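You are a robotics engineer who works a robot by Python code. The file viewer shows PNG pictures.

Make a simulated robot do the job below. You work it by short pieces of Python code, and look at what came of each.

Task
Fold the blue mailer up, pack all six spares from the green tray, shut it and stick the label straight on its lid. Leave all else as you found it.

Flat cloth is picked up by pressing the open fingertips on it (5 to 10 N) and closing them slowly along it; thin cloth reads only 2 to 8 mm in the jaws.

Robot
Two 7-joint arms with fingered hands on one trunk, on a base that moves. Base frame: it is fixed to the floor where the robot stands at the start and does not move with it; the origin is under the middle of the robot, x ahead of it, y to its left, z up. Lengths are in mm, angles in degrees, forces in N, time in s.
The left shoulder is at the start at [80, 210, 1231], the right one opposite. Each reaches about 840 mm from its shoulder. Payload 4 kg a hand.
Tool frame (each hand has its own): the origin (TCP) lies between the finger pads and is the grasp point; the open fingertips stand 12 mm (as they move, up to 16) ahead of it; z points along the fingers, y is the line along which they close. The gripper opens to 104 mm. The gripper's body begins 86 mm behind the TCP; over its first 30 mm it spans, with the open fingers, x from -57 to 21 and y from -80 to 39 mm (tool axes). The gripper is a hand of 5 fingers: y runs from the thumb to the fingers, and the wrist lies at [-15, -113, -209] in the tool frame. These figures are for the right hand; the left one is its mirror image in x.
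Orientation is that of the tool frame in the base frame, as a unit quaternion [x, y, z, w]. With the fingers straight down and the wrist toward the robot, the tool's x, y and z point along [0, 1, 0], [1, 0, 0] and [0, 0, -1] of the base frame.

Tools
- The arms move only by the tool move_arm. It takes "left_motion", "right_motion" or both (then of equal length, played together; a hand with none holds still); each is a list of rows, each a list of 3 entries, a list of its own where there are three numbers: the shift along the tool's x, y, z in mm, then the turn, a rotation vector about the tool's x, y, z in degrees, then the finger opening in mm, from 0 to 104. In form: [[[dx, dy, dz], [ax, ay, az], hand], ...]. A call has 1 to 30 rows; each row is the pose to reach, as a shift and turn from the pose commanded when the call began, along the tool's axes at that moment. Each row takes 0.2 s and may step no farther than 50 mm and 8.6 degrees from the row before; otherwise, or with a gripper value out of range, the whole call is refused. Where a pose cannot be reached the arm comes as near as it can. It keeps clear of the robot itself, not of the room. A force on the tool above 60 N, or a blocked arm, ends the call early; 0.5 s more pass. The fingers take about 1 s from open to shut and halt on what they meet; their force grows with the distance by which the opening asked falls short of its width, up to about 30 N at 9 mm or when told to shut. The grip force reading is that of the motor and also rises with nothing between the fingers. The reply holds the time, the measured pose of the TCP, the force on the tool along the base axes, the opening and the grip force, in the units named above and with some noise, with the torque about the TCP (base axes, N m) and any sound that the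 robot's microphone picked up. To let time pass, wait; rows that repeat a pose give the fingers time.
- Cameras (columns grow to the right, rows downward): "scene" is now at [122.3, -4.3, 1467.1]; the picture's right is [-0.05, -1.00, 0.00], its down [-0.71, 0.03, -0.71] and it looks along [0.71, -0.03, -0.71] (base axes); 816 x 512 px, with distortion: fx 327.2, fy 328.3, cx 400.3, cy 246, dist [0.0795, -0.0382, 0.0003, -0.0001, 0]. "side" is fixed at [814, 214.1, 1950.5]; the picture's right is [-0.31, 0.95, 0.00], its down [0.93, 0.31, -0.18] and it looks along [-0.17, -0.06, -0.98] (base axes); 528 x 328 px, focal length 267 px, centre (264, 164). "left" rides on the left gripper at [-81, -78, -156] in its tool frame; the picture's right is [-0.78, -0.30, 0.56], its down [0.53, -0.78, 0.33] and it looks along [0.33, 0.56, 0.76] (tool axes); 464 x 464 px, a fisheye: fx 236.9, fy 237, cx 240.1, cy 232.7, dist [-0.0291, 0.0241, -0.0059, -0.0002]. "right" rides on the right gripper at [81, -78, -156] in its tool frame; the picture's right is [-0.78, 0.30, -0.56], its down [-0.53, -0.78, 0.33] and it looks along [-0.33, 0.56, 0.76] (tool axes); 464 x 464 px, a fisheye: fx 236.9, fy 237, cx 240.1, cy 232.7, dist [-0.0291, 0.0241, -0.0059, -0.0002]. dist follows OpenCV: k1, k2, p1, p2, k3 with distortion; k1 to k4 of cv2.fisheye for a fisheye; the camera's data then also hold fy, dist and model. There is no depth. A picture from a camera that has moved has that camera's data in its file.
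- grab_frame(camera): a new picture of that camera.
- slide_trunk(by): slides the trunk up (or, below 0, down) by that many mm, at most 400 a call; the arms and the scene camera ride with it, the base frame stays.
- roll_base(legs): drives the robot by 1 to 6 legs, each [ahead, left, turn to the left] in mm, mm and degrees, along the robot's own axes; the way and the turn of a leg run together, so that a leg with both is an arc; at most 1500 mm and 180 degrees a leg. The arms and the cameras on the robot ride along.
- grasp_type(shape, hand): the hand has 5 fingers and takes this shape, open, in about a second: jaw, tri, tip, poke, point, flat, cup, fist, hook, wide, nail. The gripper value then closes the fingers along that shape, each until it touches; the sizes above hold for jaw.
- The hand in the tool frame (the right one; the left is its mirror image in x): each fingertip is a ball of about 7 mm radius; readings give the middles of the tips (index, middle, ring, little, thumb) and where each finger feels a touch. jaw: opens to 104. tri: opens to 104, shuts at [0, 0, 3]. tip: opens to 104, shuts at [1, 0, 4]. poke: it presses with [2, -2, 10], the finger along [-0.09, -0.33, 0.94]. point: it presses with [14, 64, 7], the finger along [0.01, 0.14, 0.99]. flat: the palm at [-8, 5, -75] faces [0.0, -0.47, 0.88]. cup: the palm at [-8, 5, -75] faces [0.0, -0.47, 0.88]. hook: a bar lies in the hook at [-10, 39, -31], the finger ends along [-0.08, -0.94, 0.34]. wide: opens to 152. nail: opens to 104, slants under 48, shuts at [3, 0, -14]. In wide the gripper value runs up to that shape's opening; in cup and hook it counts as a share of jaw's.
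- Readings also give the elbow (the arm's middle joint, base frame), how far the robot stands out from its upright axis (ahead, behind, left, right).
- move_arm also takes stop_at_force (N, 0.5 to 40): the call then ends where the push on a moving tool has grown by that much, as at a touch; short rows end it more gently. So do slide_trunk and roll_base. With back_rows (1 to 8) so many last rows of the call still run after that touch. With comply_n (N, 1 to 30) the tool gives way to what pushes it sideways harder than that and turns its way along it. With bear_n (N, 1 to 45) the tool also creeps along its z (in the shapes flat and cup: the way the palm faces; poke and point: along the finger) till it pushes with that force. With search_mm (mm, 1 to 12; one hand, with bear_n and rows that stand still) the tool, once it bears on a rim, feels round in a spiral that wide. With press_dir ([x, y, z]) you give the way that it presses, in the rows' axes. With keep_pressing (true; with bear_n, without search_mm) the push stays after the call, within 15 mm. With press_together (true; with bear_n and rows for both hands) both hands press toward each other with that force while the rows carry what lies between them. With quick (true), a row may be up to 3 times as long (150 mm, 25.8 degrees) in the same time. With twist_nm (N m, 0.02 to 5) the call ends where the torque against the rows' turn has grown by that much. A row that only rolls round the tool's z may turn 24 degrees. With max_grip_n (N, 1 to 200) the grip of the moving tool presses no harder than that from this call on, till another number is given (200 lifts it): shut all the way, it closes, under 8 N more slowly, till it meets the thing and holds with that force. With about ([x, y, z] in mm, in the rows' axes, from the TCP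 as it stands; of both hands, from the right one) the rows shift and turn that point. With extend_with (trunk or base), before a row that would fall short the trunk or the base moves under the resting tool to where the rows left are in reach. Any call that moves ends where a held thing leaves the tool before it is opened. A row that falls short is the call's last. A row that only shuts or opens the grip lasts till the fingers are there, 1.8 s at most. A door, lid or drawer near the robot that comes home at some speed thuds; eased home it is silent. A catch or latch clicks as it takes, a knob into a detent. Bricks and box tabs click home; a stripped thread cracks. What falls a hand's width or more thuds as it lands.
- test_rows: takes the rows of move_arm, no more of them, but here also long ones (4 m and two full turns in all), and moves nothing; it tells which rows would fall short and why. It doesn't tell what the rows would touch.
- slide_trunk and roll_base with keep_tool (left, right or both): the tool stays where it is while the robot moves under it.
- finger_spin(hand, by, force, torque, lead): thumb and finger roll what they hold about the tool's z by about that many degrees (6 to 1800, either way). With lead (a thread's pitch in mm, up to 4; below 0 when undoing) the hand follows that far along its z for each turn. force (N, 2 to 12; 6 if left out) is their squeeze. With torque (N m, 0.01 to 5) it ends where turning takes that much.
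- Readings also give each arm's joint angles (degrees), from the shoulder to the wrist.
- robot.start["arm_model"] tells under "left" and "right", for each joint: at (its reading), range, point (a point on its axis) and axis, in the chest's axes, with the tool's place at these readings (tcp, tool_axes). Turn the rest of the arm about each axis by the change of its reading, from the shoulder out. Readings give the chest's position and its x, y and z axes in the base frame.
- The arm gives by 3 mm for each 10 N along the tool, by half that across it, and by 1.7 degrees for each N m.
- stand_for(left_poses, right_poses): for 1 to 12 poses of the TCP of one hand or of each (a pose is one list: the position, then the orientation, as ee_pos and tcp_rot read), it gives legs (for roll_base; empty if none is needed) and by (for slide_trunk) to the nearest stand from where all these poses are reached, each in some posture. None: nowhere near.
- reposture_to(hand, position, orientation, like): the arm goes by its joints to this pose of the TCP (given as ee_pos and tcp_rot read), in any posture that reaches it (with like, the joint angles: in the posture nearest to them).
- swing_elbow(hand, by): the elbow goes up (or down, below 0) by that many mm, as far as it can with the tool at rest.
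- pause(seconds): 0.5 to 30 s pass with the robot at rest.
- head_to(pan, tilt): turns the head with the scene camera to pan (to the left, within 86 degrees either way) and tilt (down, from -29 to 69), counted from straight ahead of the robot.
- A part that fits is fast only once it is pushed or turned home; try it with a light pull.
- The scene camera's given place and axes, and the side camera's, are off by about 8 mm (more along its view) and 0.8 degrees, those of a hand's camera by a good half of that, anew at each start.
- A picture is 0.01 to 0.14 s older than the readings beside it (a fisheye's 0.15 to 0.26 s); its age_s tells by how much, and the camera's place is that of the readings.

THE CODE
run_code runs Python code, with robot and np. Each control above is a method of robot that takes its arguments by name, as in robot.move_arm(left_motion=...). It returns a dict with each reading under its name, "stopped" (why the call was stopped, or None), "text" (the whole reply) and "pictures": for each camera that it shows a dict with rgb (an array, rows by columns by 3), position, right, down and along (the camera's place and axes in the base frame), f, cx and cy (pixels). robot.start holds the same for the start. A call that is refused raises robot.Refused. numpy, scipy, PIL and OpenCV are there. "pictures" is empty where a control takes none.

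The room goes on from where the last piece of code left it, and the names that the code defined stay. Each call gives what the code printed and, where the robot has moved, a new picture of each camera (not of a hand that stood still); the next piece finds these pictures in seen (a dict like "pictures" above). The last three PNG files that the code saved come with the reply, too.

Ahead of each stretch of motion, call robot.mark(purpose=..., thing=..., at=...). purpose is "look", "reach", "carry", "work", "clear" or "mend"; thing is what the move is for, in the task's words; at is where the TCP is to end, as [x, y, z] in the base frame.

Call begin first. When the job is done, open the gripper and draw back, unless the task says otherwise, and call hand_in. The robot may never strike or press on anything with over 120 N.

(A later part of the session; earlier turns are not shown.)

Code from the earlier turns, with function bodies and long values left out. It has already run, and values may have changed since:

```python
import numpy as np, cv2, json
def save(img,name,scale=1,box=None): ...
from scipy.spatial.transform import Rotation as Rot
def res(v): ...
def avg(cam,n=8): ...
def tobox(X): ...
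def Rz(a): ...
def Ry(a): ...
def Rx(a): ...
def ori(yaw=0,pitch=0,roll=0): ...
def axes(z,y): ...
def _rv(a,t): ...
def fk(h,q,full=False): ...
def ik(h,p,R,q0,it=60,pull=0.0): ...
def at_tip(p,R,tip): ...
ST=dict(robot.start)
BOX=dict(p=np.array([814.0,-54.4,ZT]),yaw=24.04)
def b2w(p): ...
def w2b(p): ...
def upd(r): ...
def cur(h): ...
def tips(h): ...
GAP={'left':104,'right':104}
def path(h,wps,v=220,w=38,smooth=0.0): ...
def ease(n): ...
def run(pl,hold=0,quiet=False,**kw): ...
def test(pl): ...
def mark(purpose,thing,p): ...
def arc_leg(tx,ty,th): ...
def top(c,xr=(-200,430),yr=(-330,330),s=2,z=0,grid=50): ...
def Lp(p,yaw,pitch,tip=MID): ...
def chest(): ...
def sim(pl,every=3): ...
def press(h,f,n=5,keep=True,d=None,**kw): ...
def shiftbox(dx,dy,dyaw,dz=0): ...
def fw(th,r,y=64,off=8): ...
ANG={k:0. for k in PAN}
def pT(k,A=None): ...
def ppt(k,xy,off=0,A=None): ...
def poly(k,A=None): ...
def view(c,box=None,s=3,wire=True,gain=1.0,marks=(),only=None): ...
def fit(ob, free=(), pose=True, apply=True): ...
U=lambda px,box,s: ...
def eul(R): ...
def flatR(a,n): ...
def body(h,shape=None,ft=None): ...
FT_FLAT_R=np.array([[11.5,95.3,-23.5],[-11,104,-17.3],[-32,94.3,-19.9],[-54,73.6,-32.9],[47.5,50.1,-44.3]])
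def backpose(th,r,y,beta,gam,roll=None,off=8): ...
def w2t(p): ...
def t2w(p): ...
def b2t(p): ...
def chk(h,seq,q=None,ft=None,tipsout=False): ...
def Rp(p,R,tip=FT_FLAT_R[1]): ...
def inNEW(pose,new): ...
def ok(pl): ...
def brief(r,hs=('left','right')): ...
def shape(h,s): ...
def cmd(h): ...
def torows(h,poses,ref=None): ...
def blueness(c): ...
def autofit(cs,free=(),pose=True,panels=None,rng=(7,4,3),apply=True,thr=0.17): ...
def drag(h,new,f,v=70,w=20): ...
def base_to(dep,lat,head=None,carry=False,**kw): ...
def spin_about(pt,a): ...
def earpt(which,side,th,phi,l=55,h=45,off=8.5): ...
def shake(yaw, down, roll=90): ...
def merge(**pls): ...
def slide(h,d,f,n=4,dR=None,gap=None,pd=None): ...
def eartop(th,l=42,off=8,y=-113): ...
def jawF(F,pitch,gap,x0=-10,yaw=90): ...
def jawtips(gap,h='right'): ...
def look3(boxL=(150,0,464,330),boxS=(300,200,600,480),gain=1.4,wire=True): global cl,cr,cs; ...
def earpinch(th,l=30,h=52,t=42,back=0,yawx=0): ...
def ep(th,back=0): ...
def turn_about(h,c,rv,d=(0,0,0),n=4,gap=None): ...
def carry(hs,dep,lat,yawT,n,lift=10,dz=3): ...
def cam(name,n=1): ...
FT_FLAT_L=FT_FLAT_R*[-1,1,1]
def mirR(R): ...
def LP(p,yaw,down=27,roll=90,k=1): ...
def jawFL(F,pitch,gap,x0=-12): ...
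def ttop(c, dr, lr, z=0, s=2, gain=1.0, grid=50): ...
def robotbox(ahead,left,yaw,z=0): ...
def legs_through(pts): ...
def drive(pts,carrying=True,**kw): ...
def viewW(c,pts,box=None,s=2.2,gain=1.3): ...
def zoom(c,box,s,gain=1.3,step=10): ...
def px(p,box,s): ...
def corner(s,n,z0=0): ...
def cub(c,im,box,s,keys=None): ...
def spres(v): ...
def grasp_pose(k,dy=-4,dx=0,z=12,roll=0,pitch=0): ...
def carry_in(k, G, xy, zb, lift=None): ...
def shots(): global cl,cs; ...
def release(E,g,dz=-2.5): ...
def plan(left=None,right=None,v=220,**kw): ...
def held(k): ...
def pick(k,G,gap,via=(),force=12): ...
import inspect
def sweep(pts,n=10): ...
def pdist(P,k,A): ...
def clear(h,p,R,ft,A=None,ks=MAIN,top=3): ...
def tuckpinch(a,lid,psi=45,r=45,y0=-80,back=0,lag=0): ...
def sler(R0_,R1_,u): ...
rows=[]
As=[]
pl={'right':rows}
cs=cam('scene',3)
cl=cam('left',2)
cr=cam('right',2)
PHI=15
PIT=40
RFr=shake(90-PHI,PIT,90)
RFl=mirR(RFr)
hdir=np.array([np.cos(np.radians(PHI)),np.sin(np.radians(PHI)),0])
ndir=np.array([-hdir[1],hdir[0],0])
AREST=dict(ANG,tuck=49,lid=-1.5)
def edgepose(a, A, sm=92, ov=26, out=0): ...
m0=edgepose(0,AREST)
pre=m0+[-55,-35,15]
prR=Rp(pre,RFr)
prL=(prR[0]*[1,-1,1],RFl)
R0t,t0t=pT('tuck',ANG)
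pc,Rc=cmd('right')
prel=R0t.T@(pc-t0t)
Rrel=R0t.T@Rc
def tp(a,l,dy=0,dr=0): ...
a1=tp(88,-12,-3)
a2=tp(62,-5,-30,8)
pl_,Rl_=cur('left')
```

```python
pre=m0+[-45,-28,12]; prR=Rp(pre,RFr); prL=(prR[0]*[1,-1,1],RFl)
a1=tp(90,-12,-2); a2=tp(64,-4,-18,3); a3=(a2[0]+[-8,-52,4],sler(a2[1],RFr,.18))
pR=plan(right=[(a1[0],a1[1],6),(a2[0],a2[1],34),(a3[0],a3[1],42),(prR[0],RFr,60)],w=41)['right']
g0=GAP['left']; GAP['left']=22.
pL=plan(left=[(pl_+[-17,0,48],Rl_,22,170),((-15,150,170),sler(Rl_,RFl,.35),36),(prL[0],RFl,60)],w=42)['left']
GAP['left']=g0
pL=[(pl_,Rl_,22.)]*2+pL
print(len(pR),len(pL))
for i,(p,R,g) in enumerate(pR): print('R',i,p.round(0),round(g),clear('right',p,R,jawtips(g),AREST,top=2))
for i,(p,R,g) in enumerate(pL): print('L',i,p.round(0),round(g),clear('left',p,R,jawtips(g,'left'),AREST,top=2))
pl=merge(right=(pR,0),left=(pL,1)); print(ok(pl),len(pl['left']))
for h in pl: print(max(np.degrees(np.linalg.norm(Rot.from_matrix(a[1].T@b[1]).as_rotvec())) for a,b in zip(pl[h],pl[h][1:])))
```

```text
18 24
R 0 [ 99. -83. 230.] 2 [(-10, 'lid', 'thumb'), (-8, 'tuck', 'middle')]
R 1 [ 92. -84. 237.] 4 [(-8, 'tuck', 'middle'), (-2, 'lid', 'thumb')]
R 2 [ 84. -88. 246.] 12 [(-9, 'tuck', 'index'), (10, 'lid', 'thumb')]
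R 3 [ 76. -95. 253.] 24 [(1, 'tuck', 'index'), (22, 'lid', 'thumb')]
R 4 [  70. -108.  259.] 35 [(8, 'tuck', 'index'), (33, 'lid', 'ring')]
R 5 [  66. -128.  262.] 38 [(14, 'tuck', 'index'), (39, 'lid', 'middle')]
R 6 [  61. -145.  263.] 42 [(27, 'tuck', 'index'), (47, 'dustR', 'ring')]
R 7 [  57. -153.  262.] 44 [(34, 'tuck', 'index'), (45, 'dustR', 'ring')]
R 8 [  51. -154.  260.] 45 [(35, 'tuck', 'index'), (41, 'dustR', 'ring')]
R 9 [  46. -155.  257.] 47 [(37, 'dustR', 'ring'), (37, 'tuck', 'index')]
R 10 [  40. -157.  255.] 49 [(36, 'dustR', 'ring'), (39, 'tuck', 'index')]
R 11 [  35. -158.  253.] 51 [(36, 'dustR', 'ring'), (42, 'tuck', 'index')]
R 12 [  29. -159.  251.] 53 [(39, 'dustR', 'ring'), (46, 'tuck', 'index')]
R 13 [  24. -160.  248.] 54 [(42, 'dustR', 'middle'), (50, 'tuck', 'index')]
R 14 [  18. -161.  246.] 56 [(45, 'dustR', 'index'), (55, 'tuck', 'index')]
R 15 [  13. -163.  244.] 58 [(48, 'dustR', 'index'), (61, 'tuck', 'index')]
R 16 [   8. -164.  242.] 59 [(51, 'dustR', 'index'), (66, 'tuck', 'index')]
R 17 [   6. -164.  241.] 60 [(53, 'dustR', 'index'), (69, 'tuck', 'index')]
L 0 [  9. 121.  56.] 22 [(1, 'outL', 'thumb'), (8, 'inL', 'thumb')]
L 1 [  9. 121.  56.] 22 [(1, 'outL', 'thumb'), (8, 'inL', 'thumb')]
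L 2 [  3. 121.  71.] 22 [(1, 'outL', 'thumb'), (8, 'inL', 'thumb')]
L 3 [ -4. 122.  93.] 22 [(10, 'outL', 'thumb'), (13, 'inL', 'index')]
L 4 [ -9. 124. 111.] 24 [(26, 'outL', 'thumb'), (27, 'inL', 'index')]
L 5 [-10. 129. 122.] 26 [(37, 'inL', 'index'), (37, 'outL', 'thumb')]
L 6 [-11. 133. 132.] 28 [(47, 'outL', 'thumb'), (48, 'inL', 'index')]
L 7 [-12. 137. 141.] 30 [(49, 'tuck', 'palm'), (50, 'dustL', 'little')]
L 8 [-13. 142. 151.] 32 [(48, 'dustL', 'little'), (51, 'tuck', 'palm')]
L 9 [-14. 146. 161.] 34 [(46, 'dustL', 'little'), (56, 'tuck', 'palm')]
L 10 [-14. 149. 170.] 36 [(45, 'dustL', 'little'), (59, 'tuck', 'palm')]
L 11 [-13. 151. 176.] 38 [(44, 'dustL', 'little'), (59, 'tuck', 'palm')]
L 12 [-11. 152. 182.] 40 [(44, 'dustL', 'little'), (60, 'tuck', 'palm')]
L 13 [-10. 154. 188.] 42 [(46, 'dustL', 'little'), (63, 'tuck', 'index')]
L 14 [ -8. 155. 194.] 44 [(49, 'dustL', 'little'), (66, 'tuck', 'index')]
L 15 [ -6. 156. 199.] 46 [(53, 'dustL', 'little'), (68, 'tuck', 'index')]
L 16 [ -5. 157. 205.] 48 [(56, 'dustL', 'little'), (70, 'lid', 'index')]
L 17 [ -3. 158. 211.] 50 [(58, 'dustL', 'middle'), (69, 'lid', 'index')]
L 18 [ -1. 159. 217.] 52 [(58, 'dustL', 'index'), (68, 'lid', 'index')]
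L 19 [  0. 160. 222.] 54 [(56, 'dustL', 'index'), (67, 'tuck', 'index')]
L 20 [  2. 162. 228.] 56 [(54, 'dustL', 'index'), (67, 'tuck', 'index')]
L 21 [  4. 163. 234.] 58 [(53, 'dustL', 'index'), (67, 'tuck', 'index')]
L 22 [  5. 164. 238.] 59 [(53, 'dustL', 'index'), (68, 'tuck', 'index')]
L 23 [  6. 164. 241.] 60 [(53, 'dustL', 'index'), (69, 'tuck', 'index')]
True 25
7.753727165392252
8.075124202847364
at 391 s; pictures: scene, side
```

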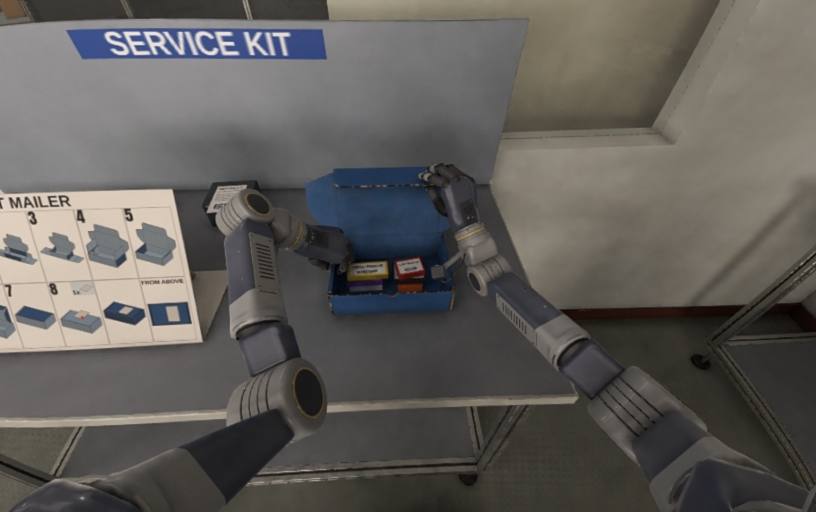

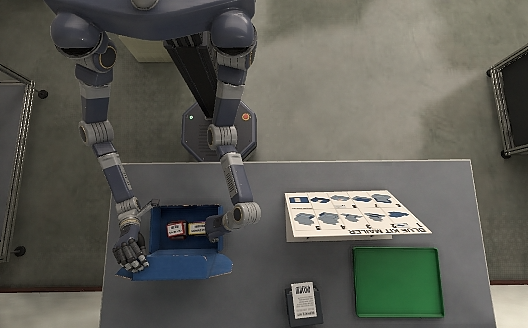

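```python
pR=plan(right=[(a1[0],a1[1],22),(a2[0],a2[1],36),(a3[0],a3[1],42),(prR[0],RFr,60)],w=41,n=22)['right']
pR=[(p,R,max(g,min(10+8*i,34))) for i,(p,R,g) in enumerate(pR)]
pl=merge(right=(pR,0),left=(pL,2)); print(ok(pl),len(pl['left']))
mark('reach','blue mailer (dust flaps)',prR[0])
r=run(pl,hold=0)
ANG.update(tuck=49,lid=-1.5)
shape('right','flat'); shape('left','flat')
cs=cam('scene',3); cl=cam('left',2); cr=cam('right',2)
autofit([cs,cl,cr],free=('lid','tuck','back'),panels=['lid','tuck','dustR','dustL','front'])
save(view(cs,(250,120,550,380),3.4,gain=1.4),'a.png',1)
save(view(cr,None,2.2,gain=1.4),'b.png',1)
save(view(cl,None,2.2,gain=1.4),'c.png',1)
```

```text
True 26
t 396.7 stopped: None
  right p [   7.5 -163.1  239.8] eul [-20. -35.  68.] F [ 1.  -0.7  0.3]  gap 58.7 grip 0.0 q [36, 51, -31, 82, 64, -82, 74]
  left p [  5.2 165.1 238.5] eul [ 20. -35. -68.] F [-0.7 -0.4  1.1]  gap 59.0 grip 0.1 q [-22, 72, 73, 83, -13, -107, 24]
autofit [ 6.4 -2.1  0.7] {'lid': -7.3, 'tuck': 55.9, 'back': 89.8} n [99, 71, 66] med 0.65
at 398 s; pictures: scene, right, left, side, a.png, b.png, c.png
```

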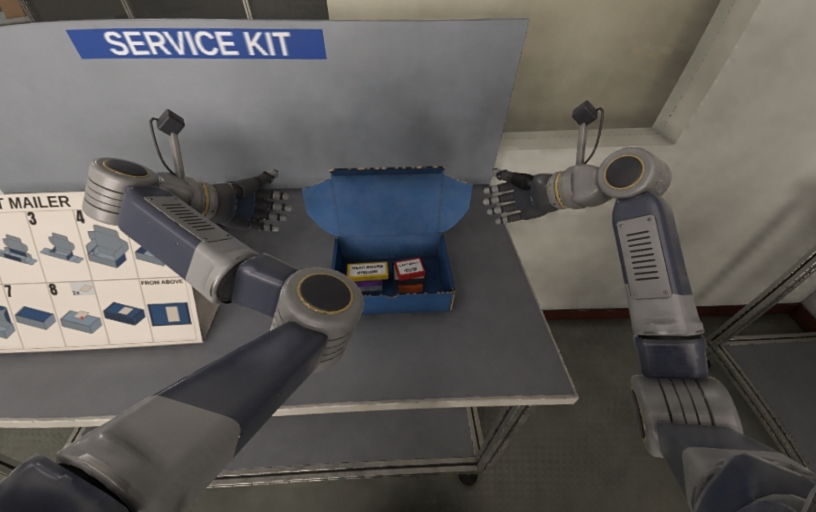

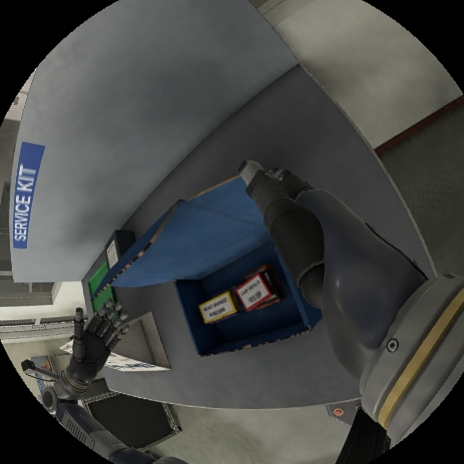

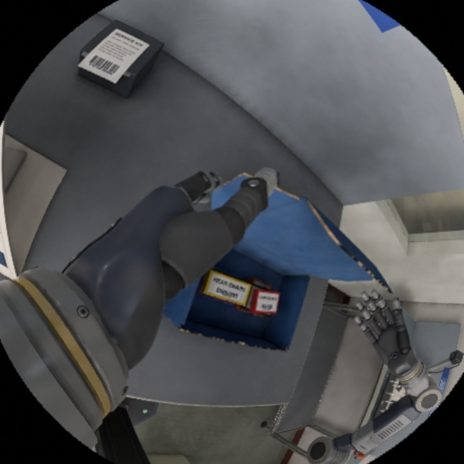

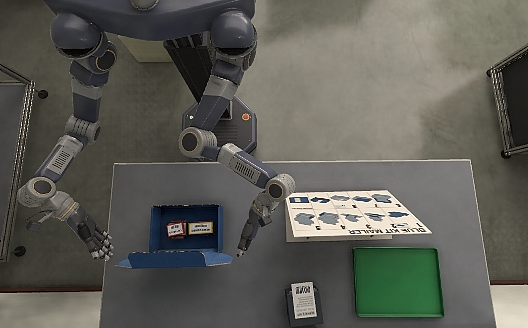

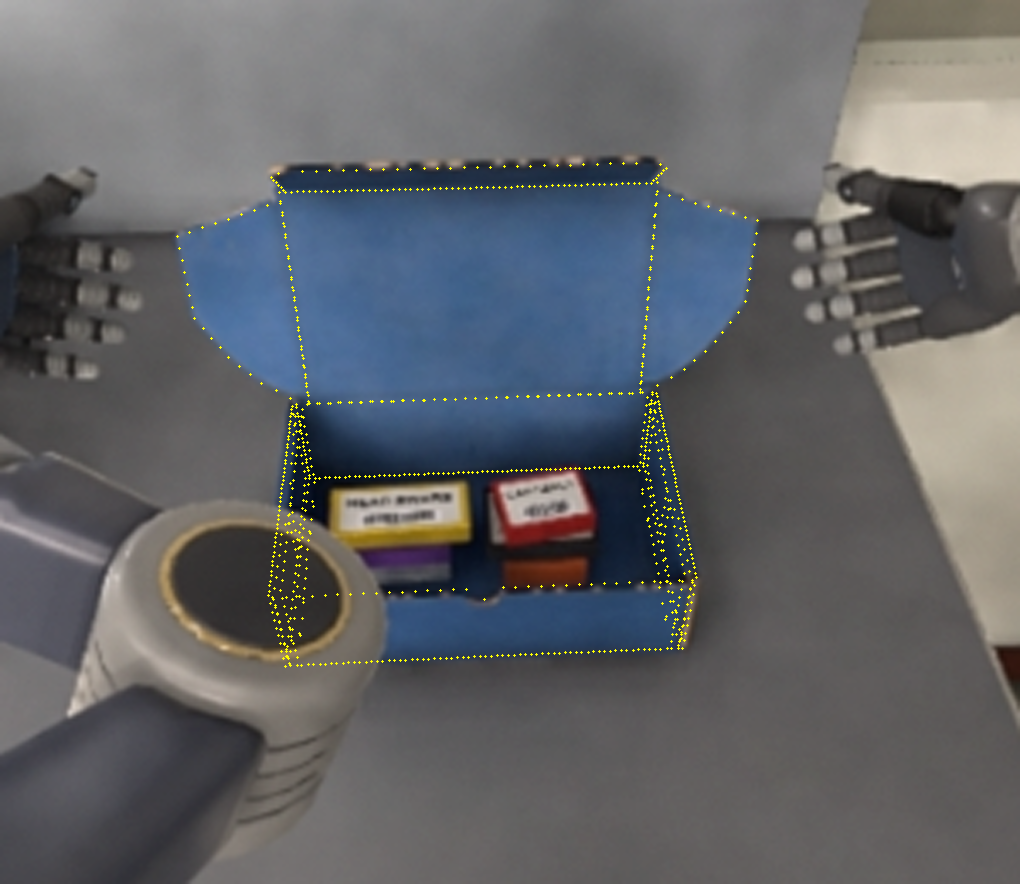

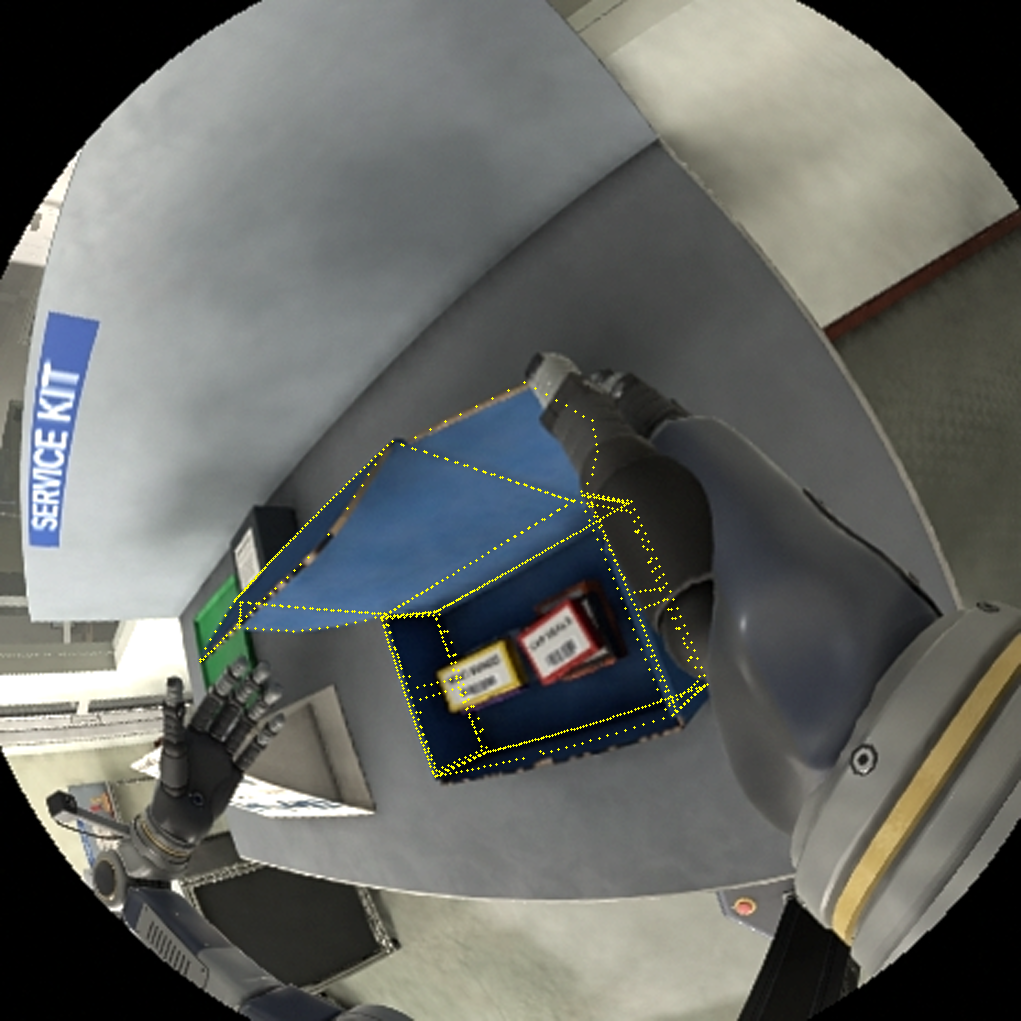

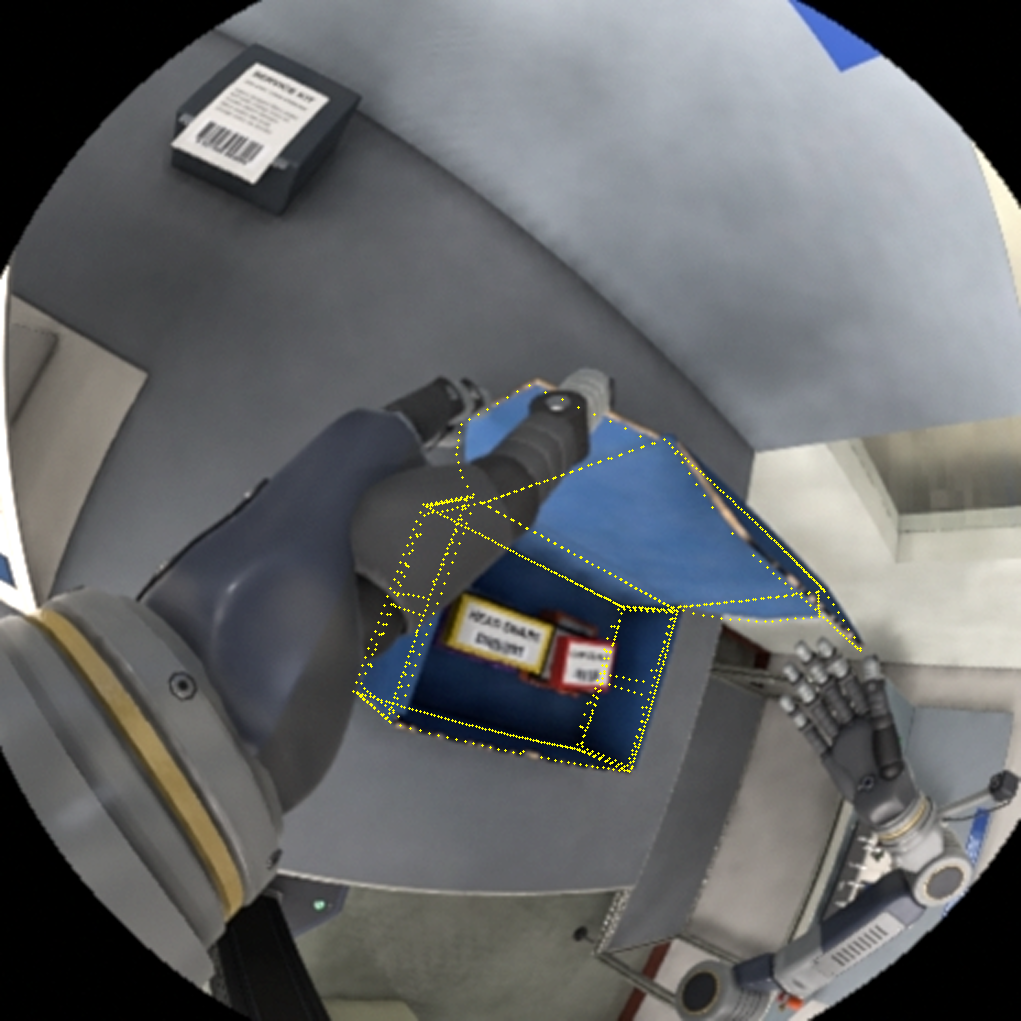

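```python
labL1=cam('left',6); labS1=cam('scene',6)
shiftbox(-5,0,0); ANG.update(back=86,lid=-3.5,front=86)
autofit([cs,cl,cr],free=('lid','tuck','front'),panels=['lid','tuck','dustR','dustL','front','outR','outL'])
autofit([cs,cl,cr],free=('lid','tuck','front'),panels=['lid','tuck','dustR','dustL','front','outR','outL'],rng=(3,2))
autofit([cl,cr],free=('lid','tuck','front'),panels=['lid','tuck','dustR','dustL','front','outR','outL'],rng=(3,2),apply=False)
autofit([cs],free=('lid','tuck','front'),panels=['lid','tuck','dustR','dustL','front','outR','outL'],rng=(3,2),apply=False)
print(ANG,BOX)
save(view(cs,(250,120,550,380),3.4,gain=1.4),'a.png',1)
save(view(cr,(60,140,360,400),3.4,gain=1.6),'b.png',1)
save(view(cl,(130,140,430,400),3.4,gain=1.6),'c.png',1)
print(tips('right').round(0),tips('left').round(0),w2b(ST['left_elbow']),w2b(ST['right_elbow']))
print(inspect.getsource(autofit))
```

```text
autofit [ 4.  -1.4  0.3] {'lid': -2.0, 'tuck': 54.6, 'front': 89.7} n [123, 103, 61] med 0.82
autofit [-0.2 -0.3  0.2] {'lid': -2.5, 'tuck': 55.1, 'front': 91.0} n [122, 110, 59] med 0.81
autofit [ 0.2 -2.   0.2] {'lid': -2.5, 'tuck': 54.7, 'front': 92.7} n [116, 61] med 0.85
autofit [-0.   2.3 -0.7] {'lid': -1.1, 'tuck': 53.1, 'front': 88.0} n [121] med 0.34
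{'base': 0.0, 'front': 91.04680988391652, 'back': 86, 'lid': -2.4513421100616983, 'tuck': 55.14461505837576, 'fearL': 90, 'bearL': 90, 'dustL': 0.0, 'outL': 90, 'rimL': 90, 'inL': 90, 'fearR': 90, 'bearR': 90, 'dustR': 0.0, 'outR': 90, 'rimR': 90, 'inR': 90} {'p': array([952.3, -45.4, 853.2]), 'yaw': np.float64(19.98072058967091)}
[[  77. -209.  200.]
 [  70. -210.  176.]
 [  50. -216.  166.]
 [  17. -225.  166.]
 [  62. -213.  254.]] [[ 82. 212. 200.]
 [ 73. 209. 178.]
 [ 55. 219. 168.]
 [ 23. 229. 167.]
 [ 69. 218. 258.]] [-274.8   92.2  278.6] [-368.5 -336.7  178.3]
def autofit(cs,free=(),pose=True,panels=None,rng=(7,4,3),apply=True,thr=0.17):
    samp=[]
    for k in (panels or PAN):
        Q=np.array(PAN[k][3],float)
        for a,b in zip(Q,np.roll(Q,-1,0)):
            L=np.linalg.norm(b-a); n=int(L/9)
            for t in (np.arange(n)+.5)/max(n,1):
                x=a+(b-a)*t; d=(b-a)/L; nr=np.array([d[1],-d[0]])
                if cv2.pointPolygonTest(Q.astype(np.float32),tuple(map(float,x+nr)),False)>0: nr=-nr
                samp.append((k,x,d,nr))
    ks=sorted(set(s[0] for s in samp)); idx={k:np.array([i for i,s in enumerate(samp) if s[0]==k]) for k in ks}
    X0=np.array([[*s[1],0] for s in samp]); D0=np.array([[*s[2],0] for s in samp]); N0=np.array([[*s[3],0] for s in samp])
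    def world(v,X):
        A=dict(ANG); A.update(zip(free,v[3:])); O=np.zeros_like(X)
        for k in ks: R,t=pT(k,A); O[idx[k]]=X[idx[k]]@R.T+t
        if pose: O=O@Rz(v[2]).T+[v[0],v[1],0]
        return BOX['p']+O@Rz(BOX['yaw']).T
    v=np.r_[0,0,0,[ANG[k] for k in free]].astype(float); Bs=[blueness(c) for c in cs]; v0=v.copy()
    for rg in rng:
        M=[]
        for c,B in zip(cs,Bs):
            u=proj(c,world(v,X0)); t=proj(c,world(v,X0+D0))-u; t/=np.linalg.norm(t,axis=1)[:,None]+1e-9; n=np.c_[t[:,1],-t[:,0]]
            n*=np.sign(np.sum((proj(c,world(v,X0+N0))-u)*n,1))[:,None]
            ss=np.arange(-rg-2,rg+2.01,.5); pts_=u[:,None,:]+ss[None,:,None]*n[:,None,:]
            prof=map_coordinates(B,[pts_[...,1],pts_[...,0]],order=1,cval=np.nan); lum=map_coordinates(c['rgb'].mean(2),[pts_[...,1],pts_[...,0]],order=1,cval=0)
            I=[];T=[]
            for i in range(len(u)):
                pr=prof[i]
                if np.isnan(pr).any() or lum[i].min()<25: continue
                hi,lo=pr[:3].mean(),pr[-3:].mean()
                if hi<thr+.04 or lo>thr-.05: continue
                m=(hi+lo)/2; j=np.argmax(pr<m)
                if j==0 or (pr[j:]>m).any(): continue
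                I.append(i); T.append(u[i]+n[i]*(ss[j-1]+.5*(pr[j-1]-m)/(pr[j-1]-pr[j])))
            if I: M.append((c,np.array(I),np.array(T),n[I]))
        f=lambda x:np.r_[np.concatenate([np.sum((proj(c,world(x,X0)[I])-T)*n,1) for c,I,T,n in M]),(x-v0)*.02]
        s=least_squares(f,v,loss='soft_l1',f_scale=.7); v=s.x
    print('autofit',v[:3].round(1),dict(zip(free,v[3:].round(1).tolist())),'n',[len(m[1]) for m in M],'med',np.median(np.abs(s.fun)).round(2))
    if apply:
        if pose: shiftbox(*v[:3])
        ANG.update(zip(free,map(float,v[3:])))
at 398 s; pictures: a.png, b.png, c.png
```

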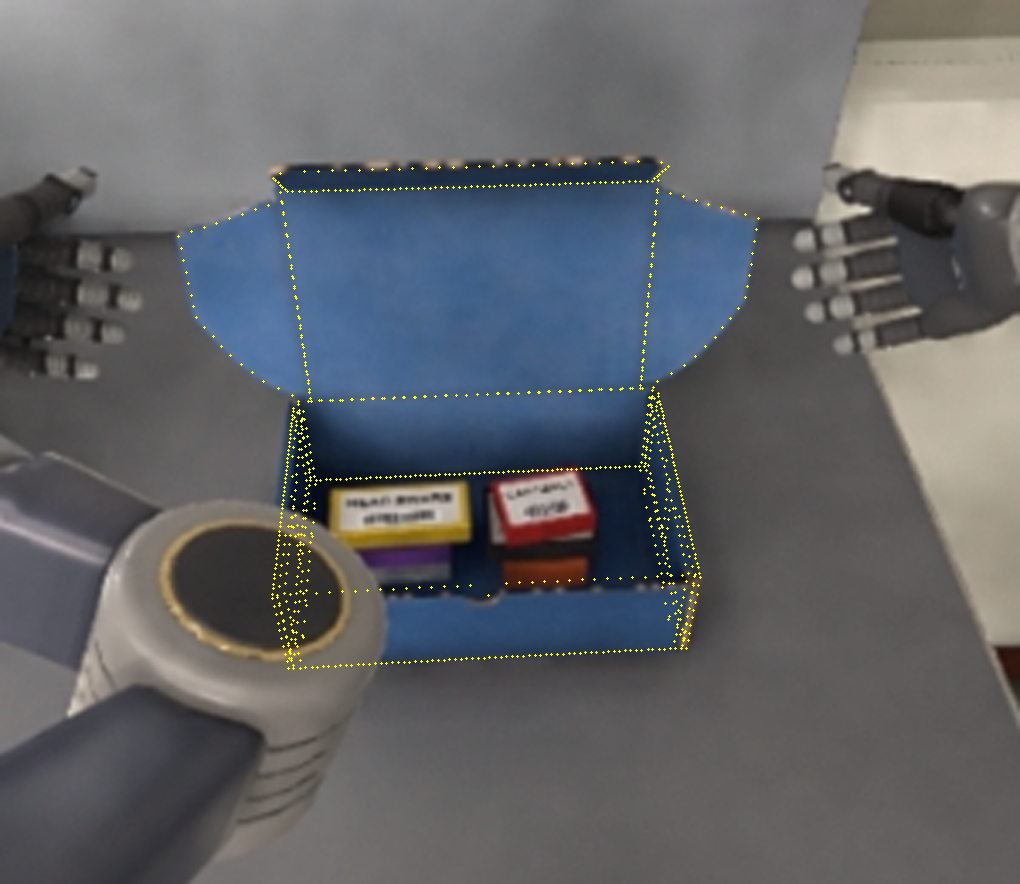

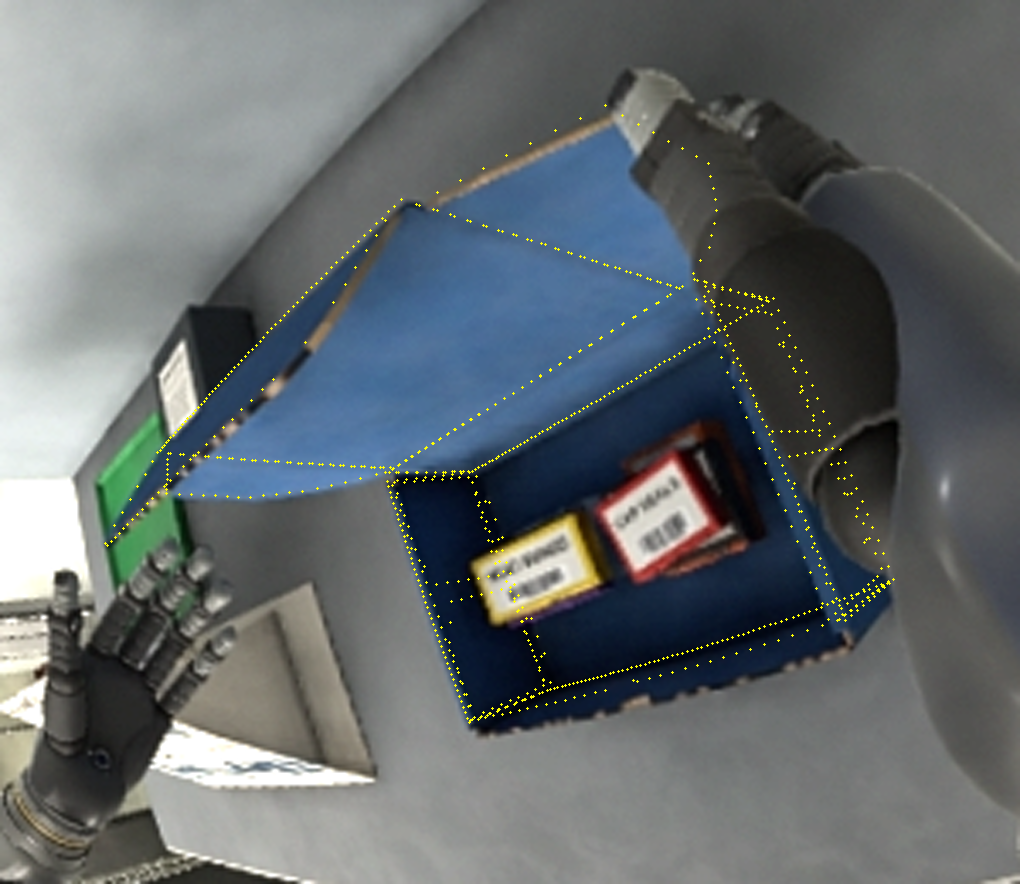

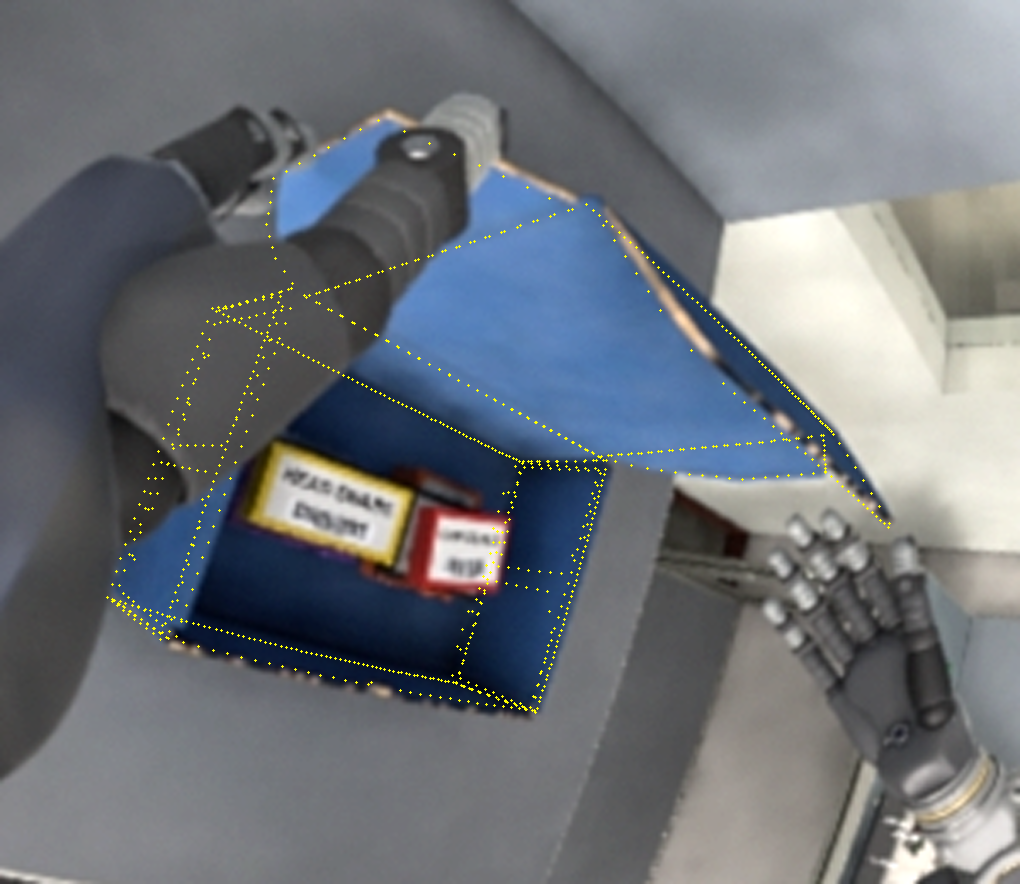

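```python
shiftbox(-2,2.3,-0.7); ANG.update(front=85,lid=-1.5,tuck=54)
autofit([cs],free=('lid','tuck'),panels=['lid','tuck','dustR','dustL','front','outR','outL'],rng=(3,2))
print(ANG,BOX)
save(view(cs,(290,150,490,330),5,gain=1.4),'a.png',1)
save(view(cr,(60,140,360,400),3.4,gain=1.8),'b.png',1)
save(view(cl,(130,140,430,400),3.4,gain=1.8),'c.png',1)
print(tips('right').round(0),tips('left').round(0))
```

```text
autofit [ 2.3  0.2 -0. ] {'lid': -0.9, 'tuck': 52.9} n [121] med 0.43
{'base': 0.0, 'front': 85, 'back': 86, 'lid': -0.9093245356205848, 'tuck': 52.86699899933811, 'fearL': 90, 'bearL': 90, 'dustL': 0.0, 'outL': 90, 'rimL': 90, 'inL': 90, 'fearR': 90, 'bearR': 90, 'dustR': 0.0, 'outR': 90, 'rimR': 90, 'inR': 90} {'p': array([951.7, -43. , 853.2]), 'yaw': np.float64(19.254068235822928)}
[[  79. -211.  200.]
 [  72. -212.  176.]
 [  52. -218.  166.]
 [  19. -227.  166.]
 [  65. -215.  254.]] [[ 79. 210. 200.]
 [ 70. 207. 178.]
 [ 52. 217. 168.]
 [ 20. 227. 167.]
 [ 66. 217. 258.]]
at 398 s; pictures: a.png, b.png, c.png
```

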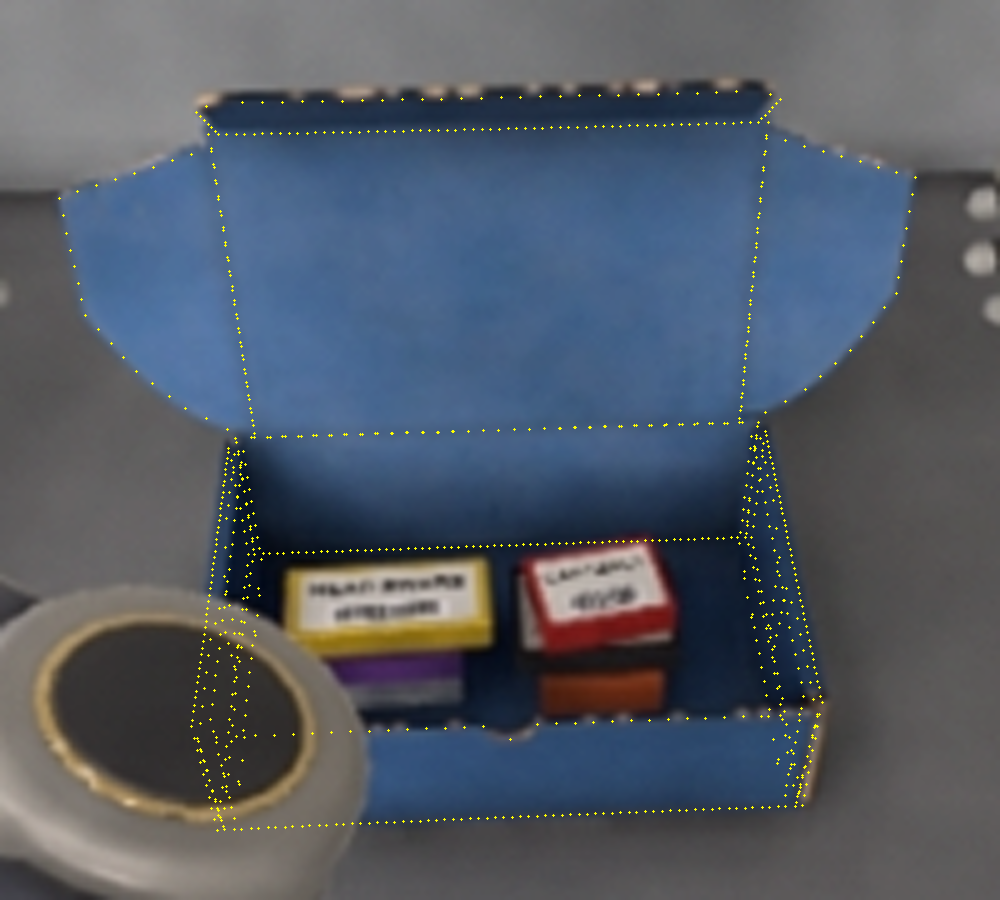

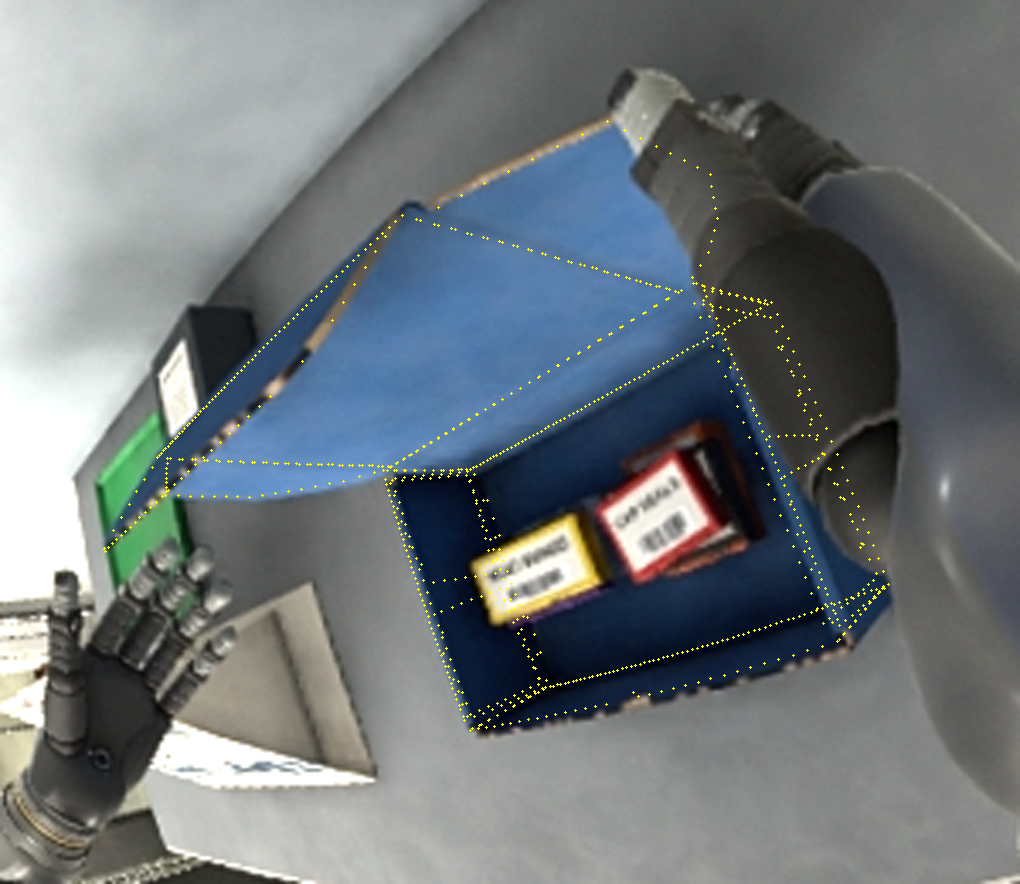

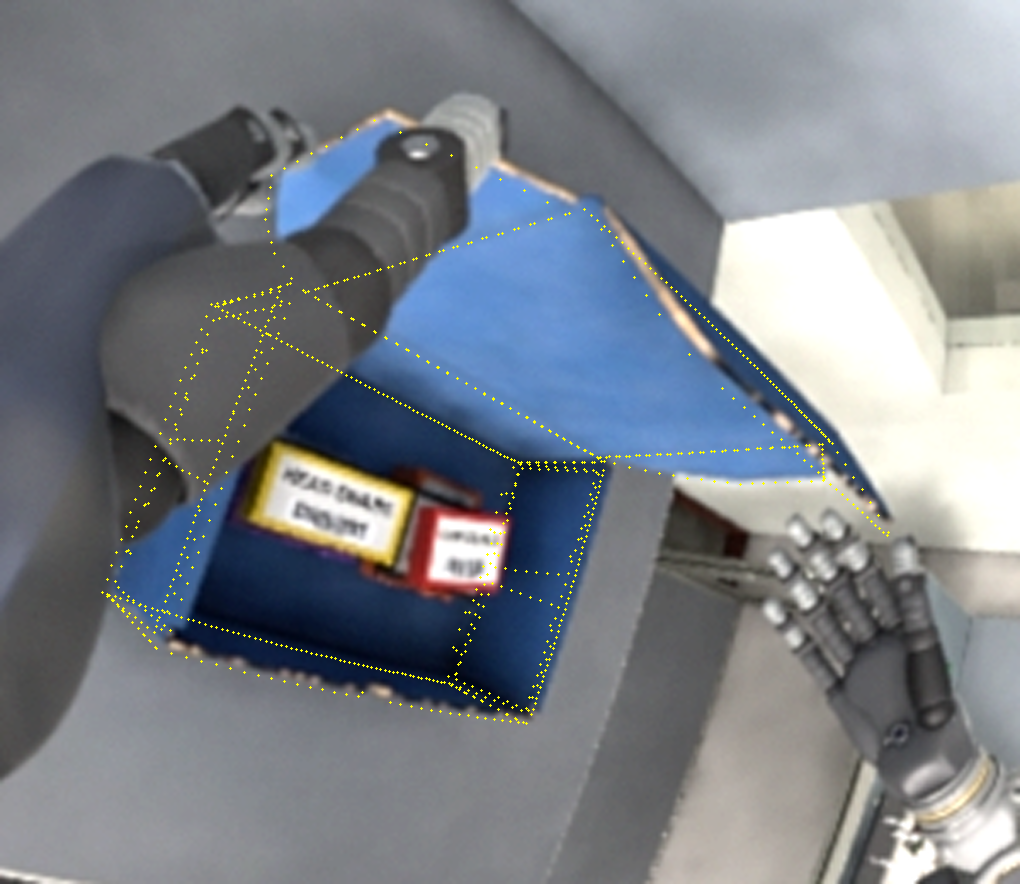

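```python
shiftbox(0,-0.8,0.1); ANG.update(lid=-1.6,tuck=54)
GAP['left']=104.; GAP['right']=104.
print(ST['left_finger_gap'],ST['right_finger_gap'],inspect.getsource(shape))
IDX=RFr@(FT_FLAT_R[0]-FT_FLAT_R[1])
def mid_from_face(a,lid,s=116,d=31,pen=1.5):
    A=dict(ANG,dustR=a,lid=lid); return ppt('dustR',(156.5+s,-116-d),-(8.5-pen),A)-IDX
m0=edgepose(0,ANG); Rl,_=pT('lid',ANG); dd=Rl[:,2]   # lid inward normal
W=[m0-dd*14+[0,-9,0],m0,m0+dd*12+[0,4.5,0],m0+dd*25+[0,9,0],edgepose(38,ANG),edgepose(52,ANG),edgepose(65,dict(ANG,lid=0)),edgepose(75,dict(ANG,lid=2)),mid_from_face(86,5,d=32),mid_from_face(95,8)]
for w in W: print(w.round(1))
print('flat check',mid_from_face(75,2,d=34,pen=0).round(1))
def both(ms,Rr=None):
    Rr=RFr if Rr is None else Rr
    R_=[(*Rp(m,Rr),104.) for m in ms]; return {'right':R_,'left':[(p*[1,-1,1],mirR(R),g) for p,R,g in R_]}
app=[(tips('right')[1]+W[0])/2+[0,-6,0]]
ms=[tips('right')[1]*.75+W[0]*.25+[0,-2,0],tips('right')[1]*.4+W[0]*.6+[0,-5,0],tips('right')[1]*.1+W[0]*.9+[0,-3,0],W[0]]+W[1:]
pl=both(ms); print(ok(pl))
for m in ms[:5]: print(m.round(0),clear('right',*Rp(m,RFr),FT_FLAT_R,ANG))
Af=dict(ANG,dustR=95,dustL=95,lid=8); print(clear('right',*Rp(ms[-1],RFr),FT_FLAT_R,Af,top=4))
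for l in (20,35,45,52,56):
    m=mid_from_face(95,l); print(l,'e',180-86-l,m.round(0),clear('right',*Rp(m,RFr),FT_FLAT_R,dict(Af,lid=l),top=4))
```

```text
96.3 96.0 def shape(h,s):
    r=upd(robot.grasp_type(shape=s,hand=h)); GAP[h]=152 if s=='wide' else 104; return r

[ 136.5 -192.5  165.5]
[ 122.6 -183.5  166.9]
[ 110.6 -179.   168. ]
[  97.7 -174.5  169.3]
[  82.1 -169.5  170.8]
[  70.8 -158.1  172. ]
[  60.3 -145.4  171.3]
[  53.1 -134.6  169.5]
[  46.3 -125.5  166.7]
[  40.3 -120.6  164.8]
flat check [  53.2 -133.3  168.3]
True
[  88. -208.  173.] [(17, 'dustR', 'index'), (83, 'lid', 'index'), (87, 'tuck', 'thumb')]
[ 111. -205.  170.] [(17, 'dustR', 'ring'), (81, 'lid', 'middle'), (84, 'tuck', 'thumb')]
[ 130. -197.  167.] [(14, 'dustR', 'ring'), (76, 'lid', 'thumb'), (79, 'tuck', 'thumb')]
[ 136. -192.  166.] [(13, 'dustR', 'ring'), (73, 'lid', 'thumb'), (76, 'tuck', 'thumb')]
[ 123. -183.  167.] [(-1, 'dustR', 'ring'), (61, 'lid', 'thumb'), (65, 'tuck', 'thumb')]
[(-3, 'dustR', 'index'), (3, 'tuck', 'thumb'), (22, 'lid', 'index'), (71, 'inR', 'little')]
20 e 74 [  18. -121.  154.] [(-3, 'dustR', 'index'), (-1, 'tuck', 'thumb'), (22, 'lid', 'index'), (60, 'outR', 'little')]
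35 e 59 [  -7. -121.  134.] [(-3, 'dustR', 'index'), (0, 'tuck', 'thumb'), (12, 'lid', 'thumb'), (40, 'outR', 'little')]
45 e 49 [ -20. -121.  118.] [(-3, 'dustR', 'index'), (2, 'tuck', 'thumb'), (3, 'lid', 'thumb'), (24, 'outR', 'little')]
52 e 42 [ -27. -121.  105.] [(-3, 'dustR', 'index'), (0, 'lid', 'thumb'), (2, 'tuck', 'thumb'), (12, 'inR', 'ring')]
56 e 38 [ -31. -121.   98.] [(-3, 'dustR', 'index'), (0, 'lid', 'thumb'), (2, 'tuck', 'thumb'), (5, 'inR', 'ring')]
at 398 s; pictures: scene, side
```

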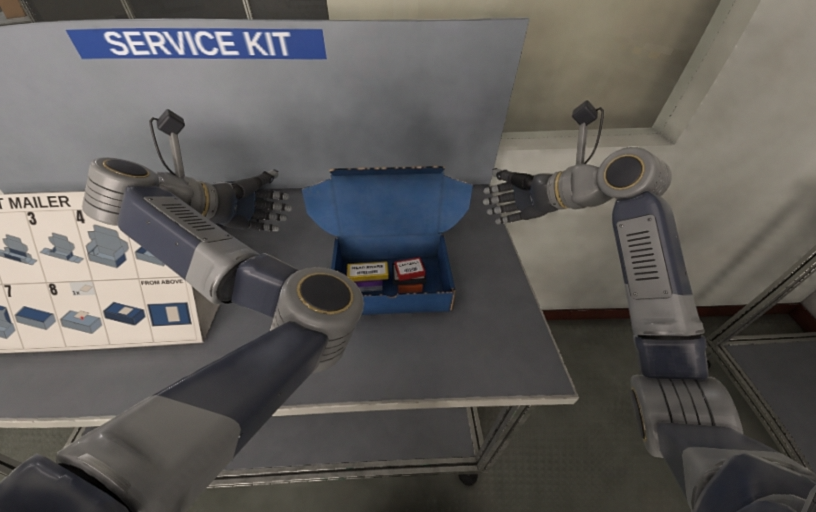

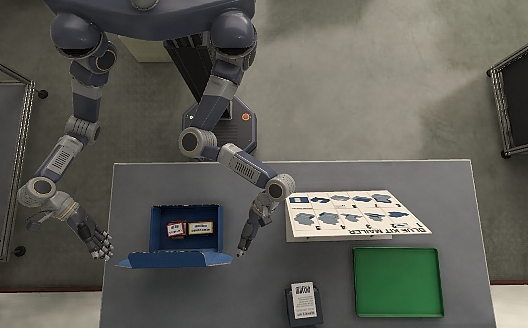

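```python
RF2=shake(90-PHI,PIT,84)
def mid2(a,lid,R,s=116,d=31,pen=0.5):
    A=dict(ANG,dustR=a,lid=lid); return ppt('dustR',(156.5+s,-116-d),-(8.5-pen),A)-R@(FT_FLAT_R[0]-FT_FLAT_R[1])
def both2(mr):
    R_=[(*Rp(m,R),104.) for m,R in mr]; return {'right':R_,'left':[(p*[1,-1,1],mirR(R),g) for p,R,g in R_]}
Rh=sler(RFr,RF2,.3); Rh2=sler(RFr,RF2,.7)
mr=[(m,RFr) for m in ms[:-3]]+[(ms[-3],Rh),(mid2(86,5,Rh2,d=32),Rh2),(mid2(95,8,RF2),RF2)]
print([m.round(0).tolist() for m,_ in mr[-4:]], (RF2@FT_FLAT_R.T).T[:,1]-(RF2@FT_FLAT_R[0])[1])
pl=both2(mr)
mark('work','blue mailer (fold the dust flaps in)',pl['right'][-1][0])
r=run(pl,hold=2)
ANG.update(dustR=95,dustL=95,lid=8)
cs=cam('scene',3); cl=cam('left',2); cr=cam('right',2)
save(view(cs,(290,150,490,330),5,gain=1.4),'a.png',1)
save(view(cr,(60,100,360,400),3.4,gain=1.8),'b.png',1)
save(view(cl,(130,100,430,400),3.4,gain=1.8),'c.png',1)
print(tips('right').round(0),tips('left').round(0))
```

```text
[[60.0, -145.0, 171.0], [53.0, -135.0, 169.0], [46.0, -125.0, 167.0], [40.0, -119.0, 165.0]] [ 0.   2.   0.9 -7.  -4.6]
t 402.0 stopped: None
  right p [-26.5 -75.  231.7] eul [-22. -37.  73.] F [-0.1 -2.2  0.8] ('meanF', array([-0.5, -1.5,  0.7])) gap 0.0 grip 0.1 q [30, 42, -35, 95, 54, -76, 90]
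  left p [-25.9  73.8 232.8] eul [ 22. -37. -73.] F [2.  1.7 0.2] ('meanF', array([-1.,  3.,  3.])) gap 96.3 grip 0.1 q [-43, 69, 78, 97, -12, -99, 33]
  | left_touch: [-, [10.1, 102.3, -10.5], -, -, -]
  | right_touch: [-, [-8.9, 104.9, -13.9], [-32.5, 93.6, -15.2], -, -]
[[  48. -127.  188.]
 [  41. -127.  164.]
 [  20. -125.  154.]
 [ -13. -135.  153.]
 [  34. -134.  239.]] [[ 46. 121. 188.]
 [ 41. 121. 167.]
 [ 21. 127. 156.]
 [-12. 134. 155.]
 [ 34. 134. 241.]]
at 402 s; pictures: scene, right, left, side, a.png, b.png, c.png
```

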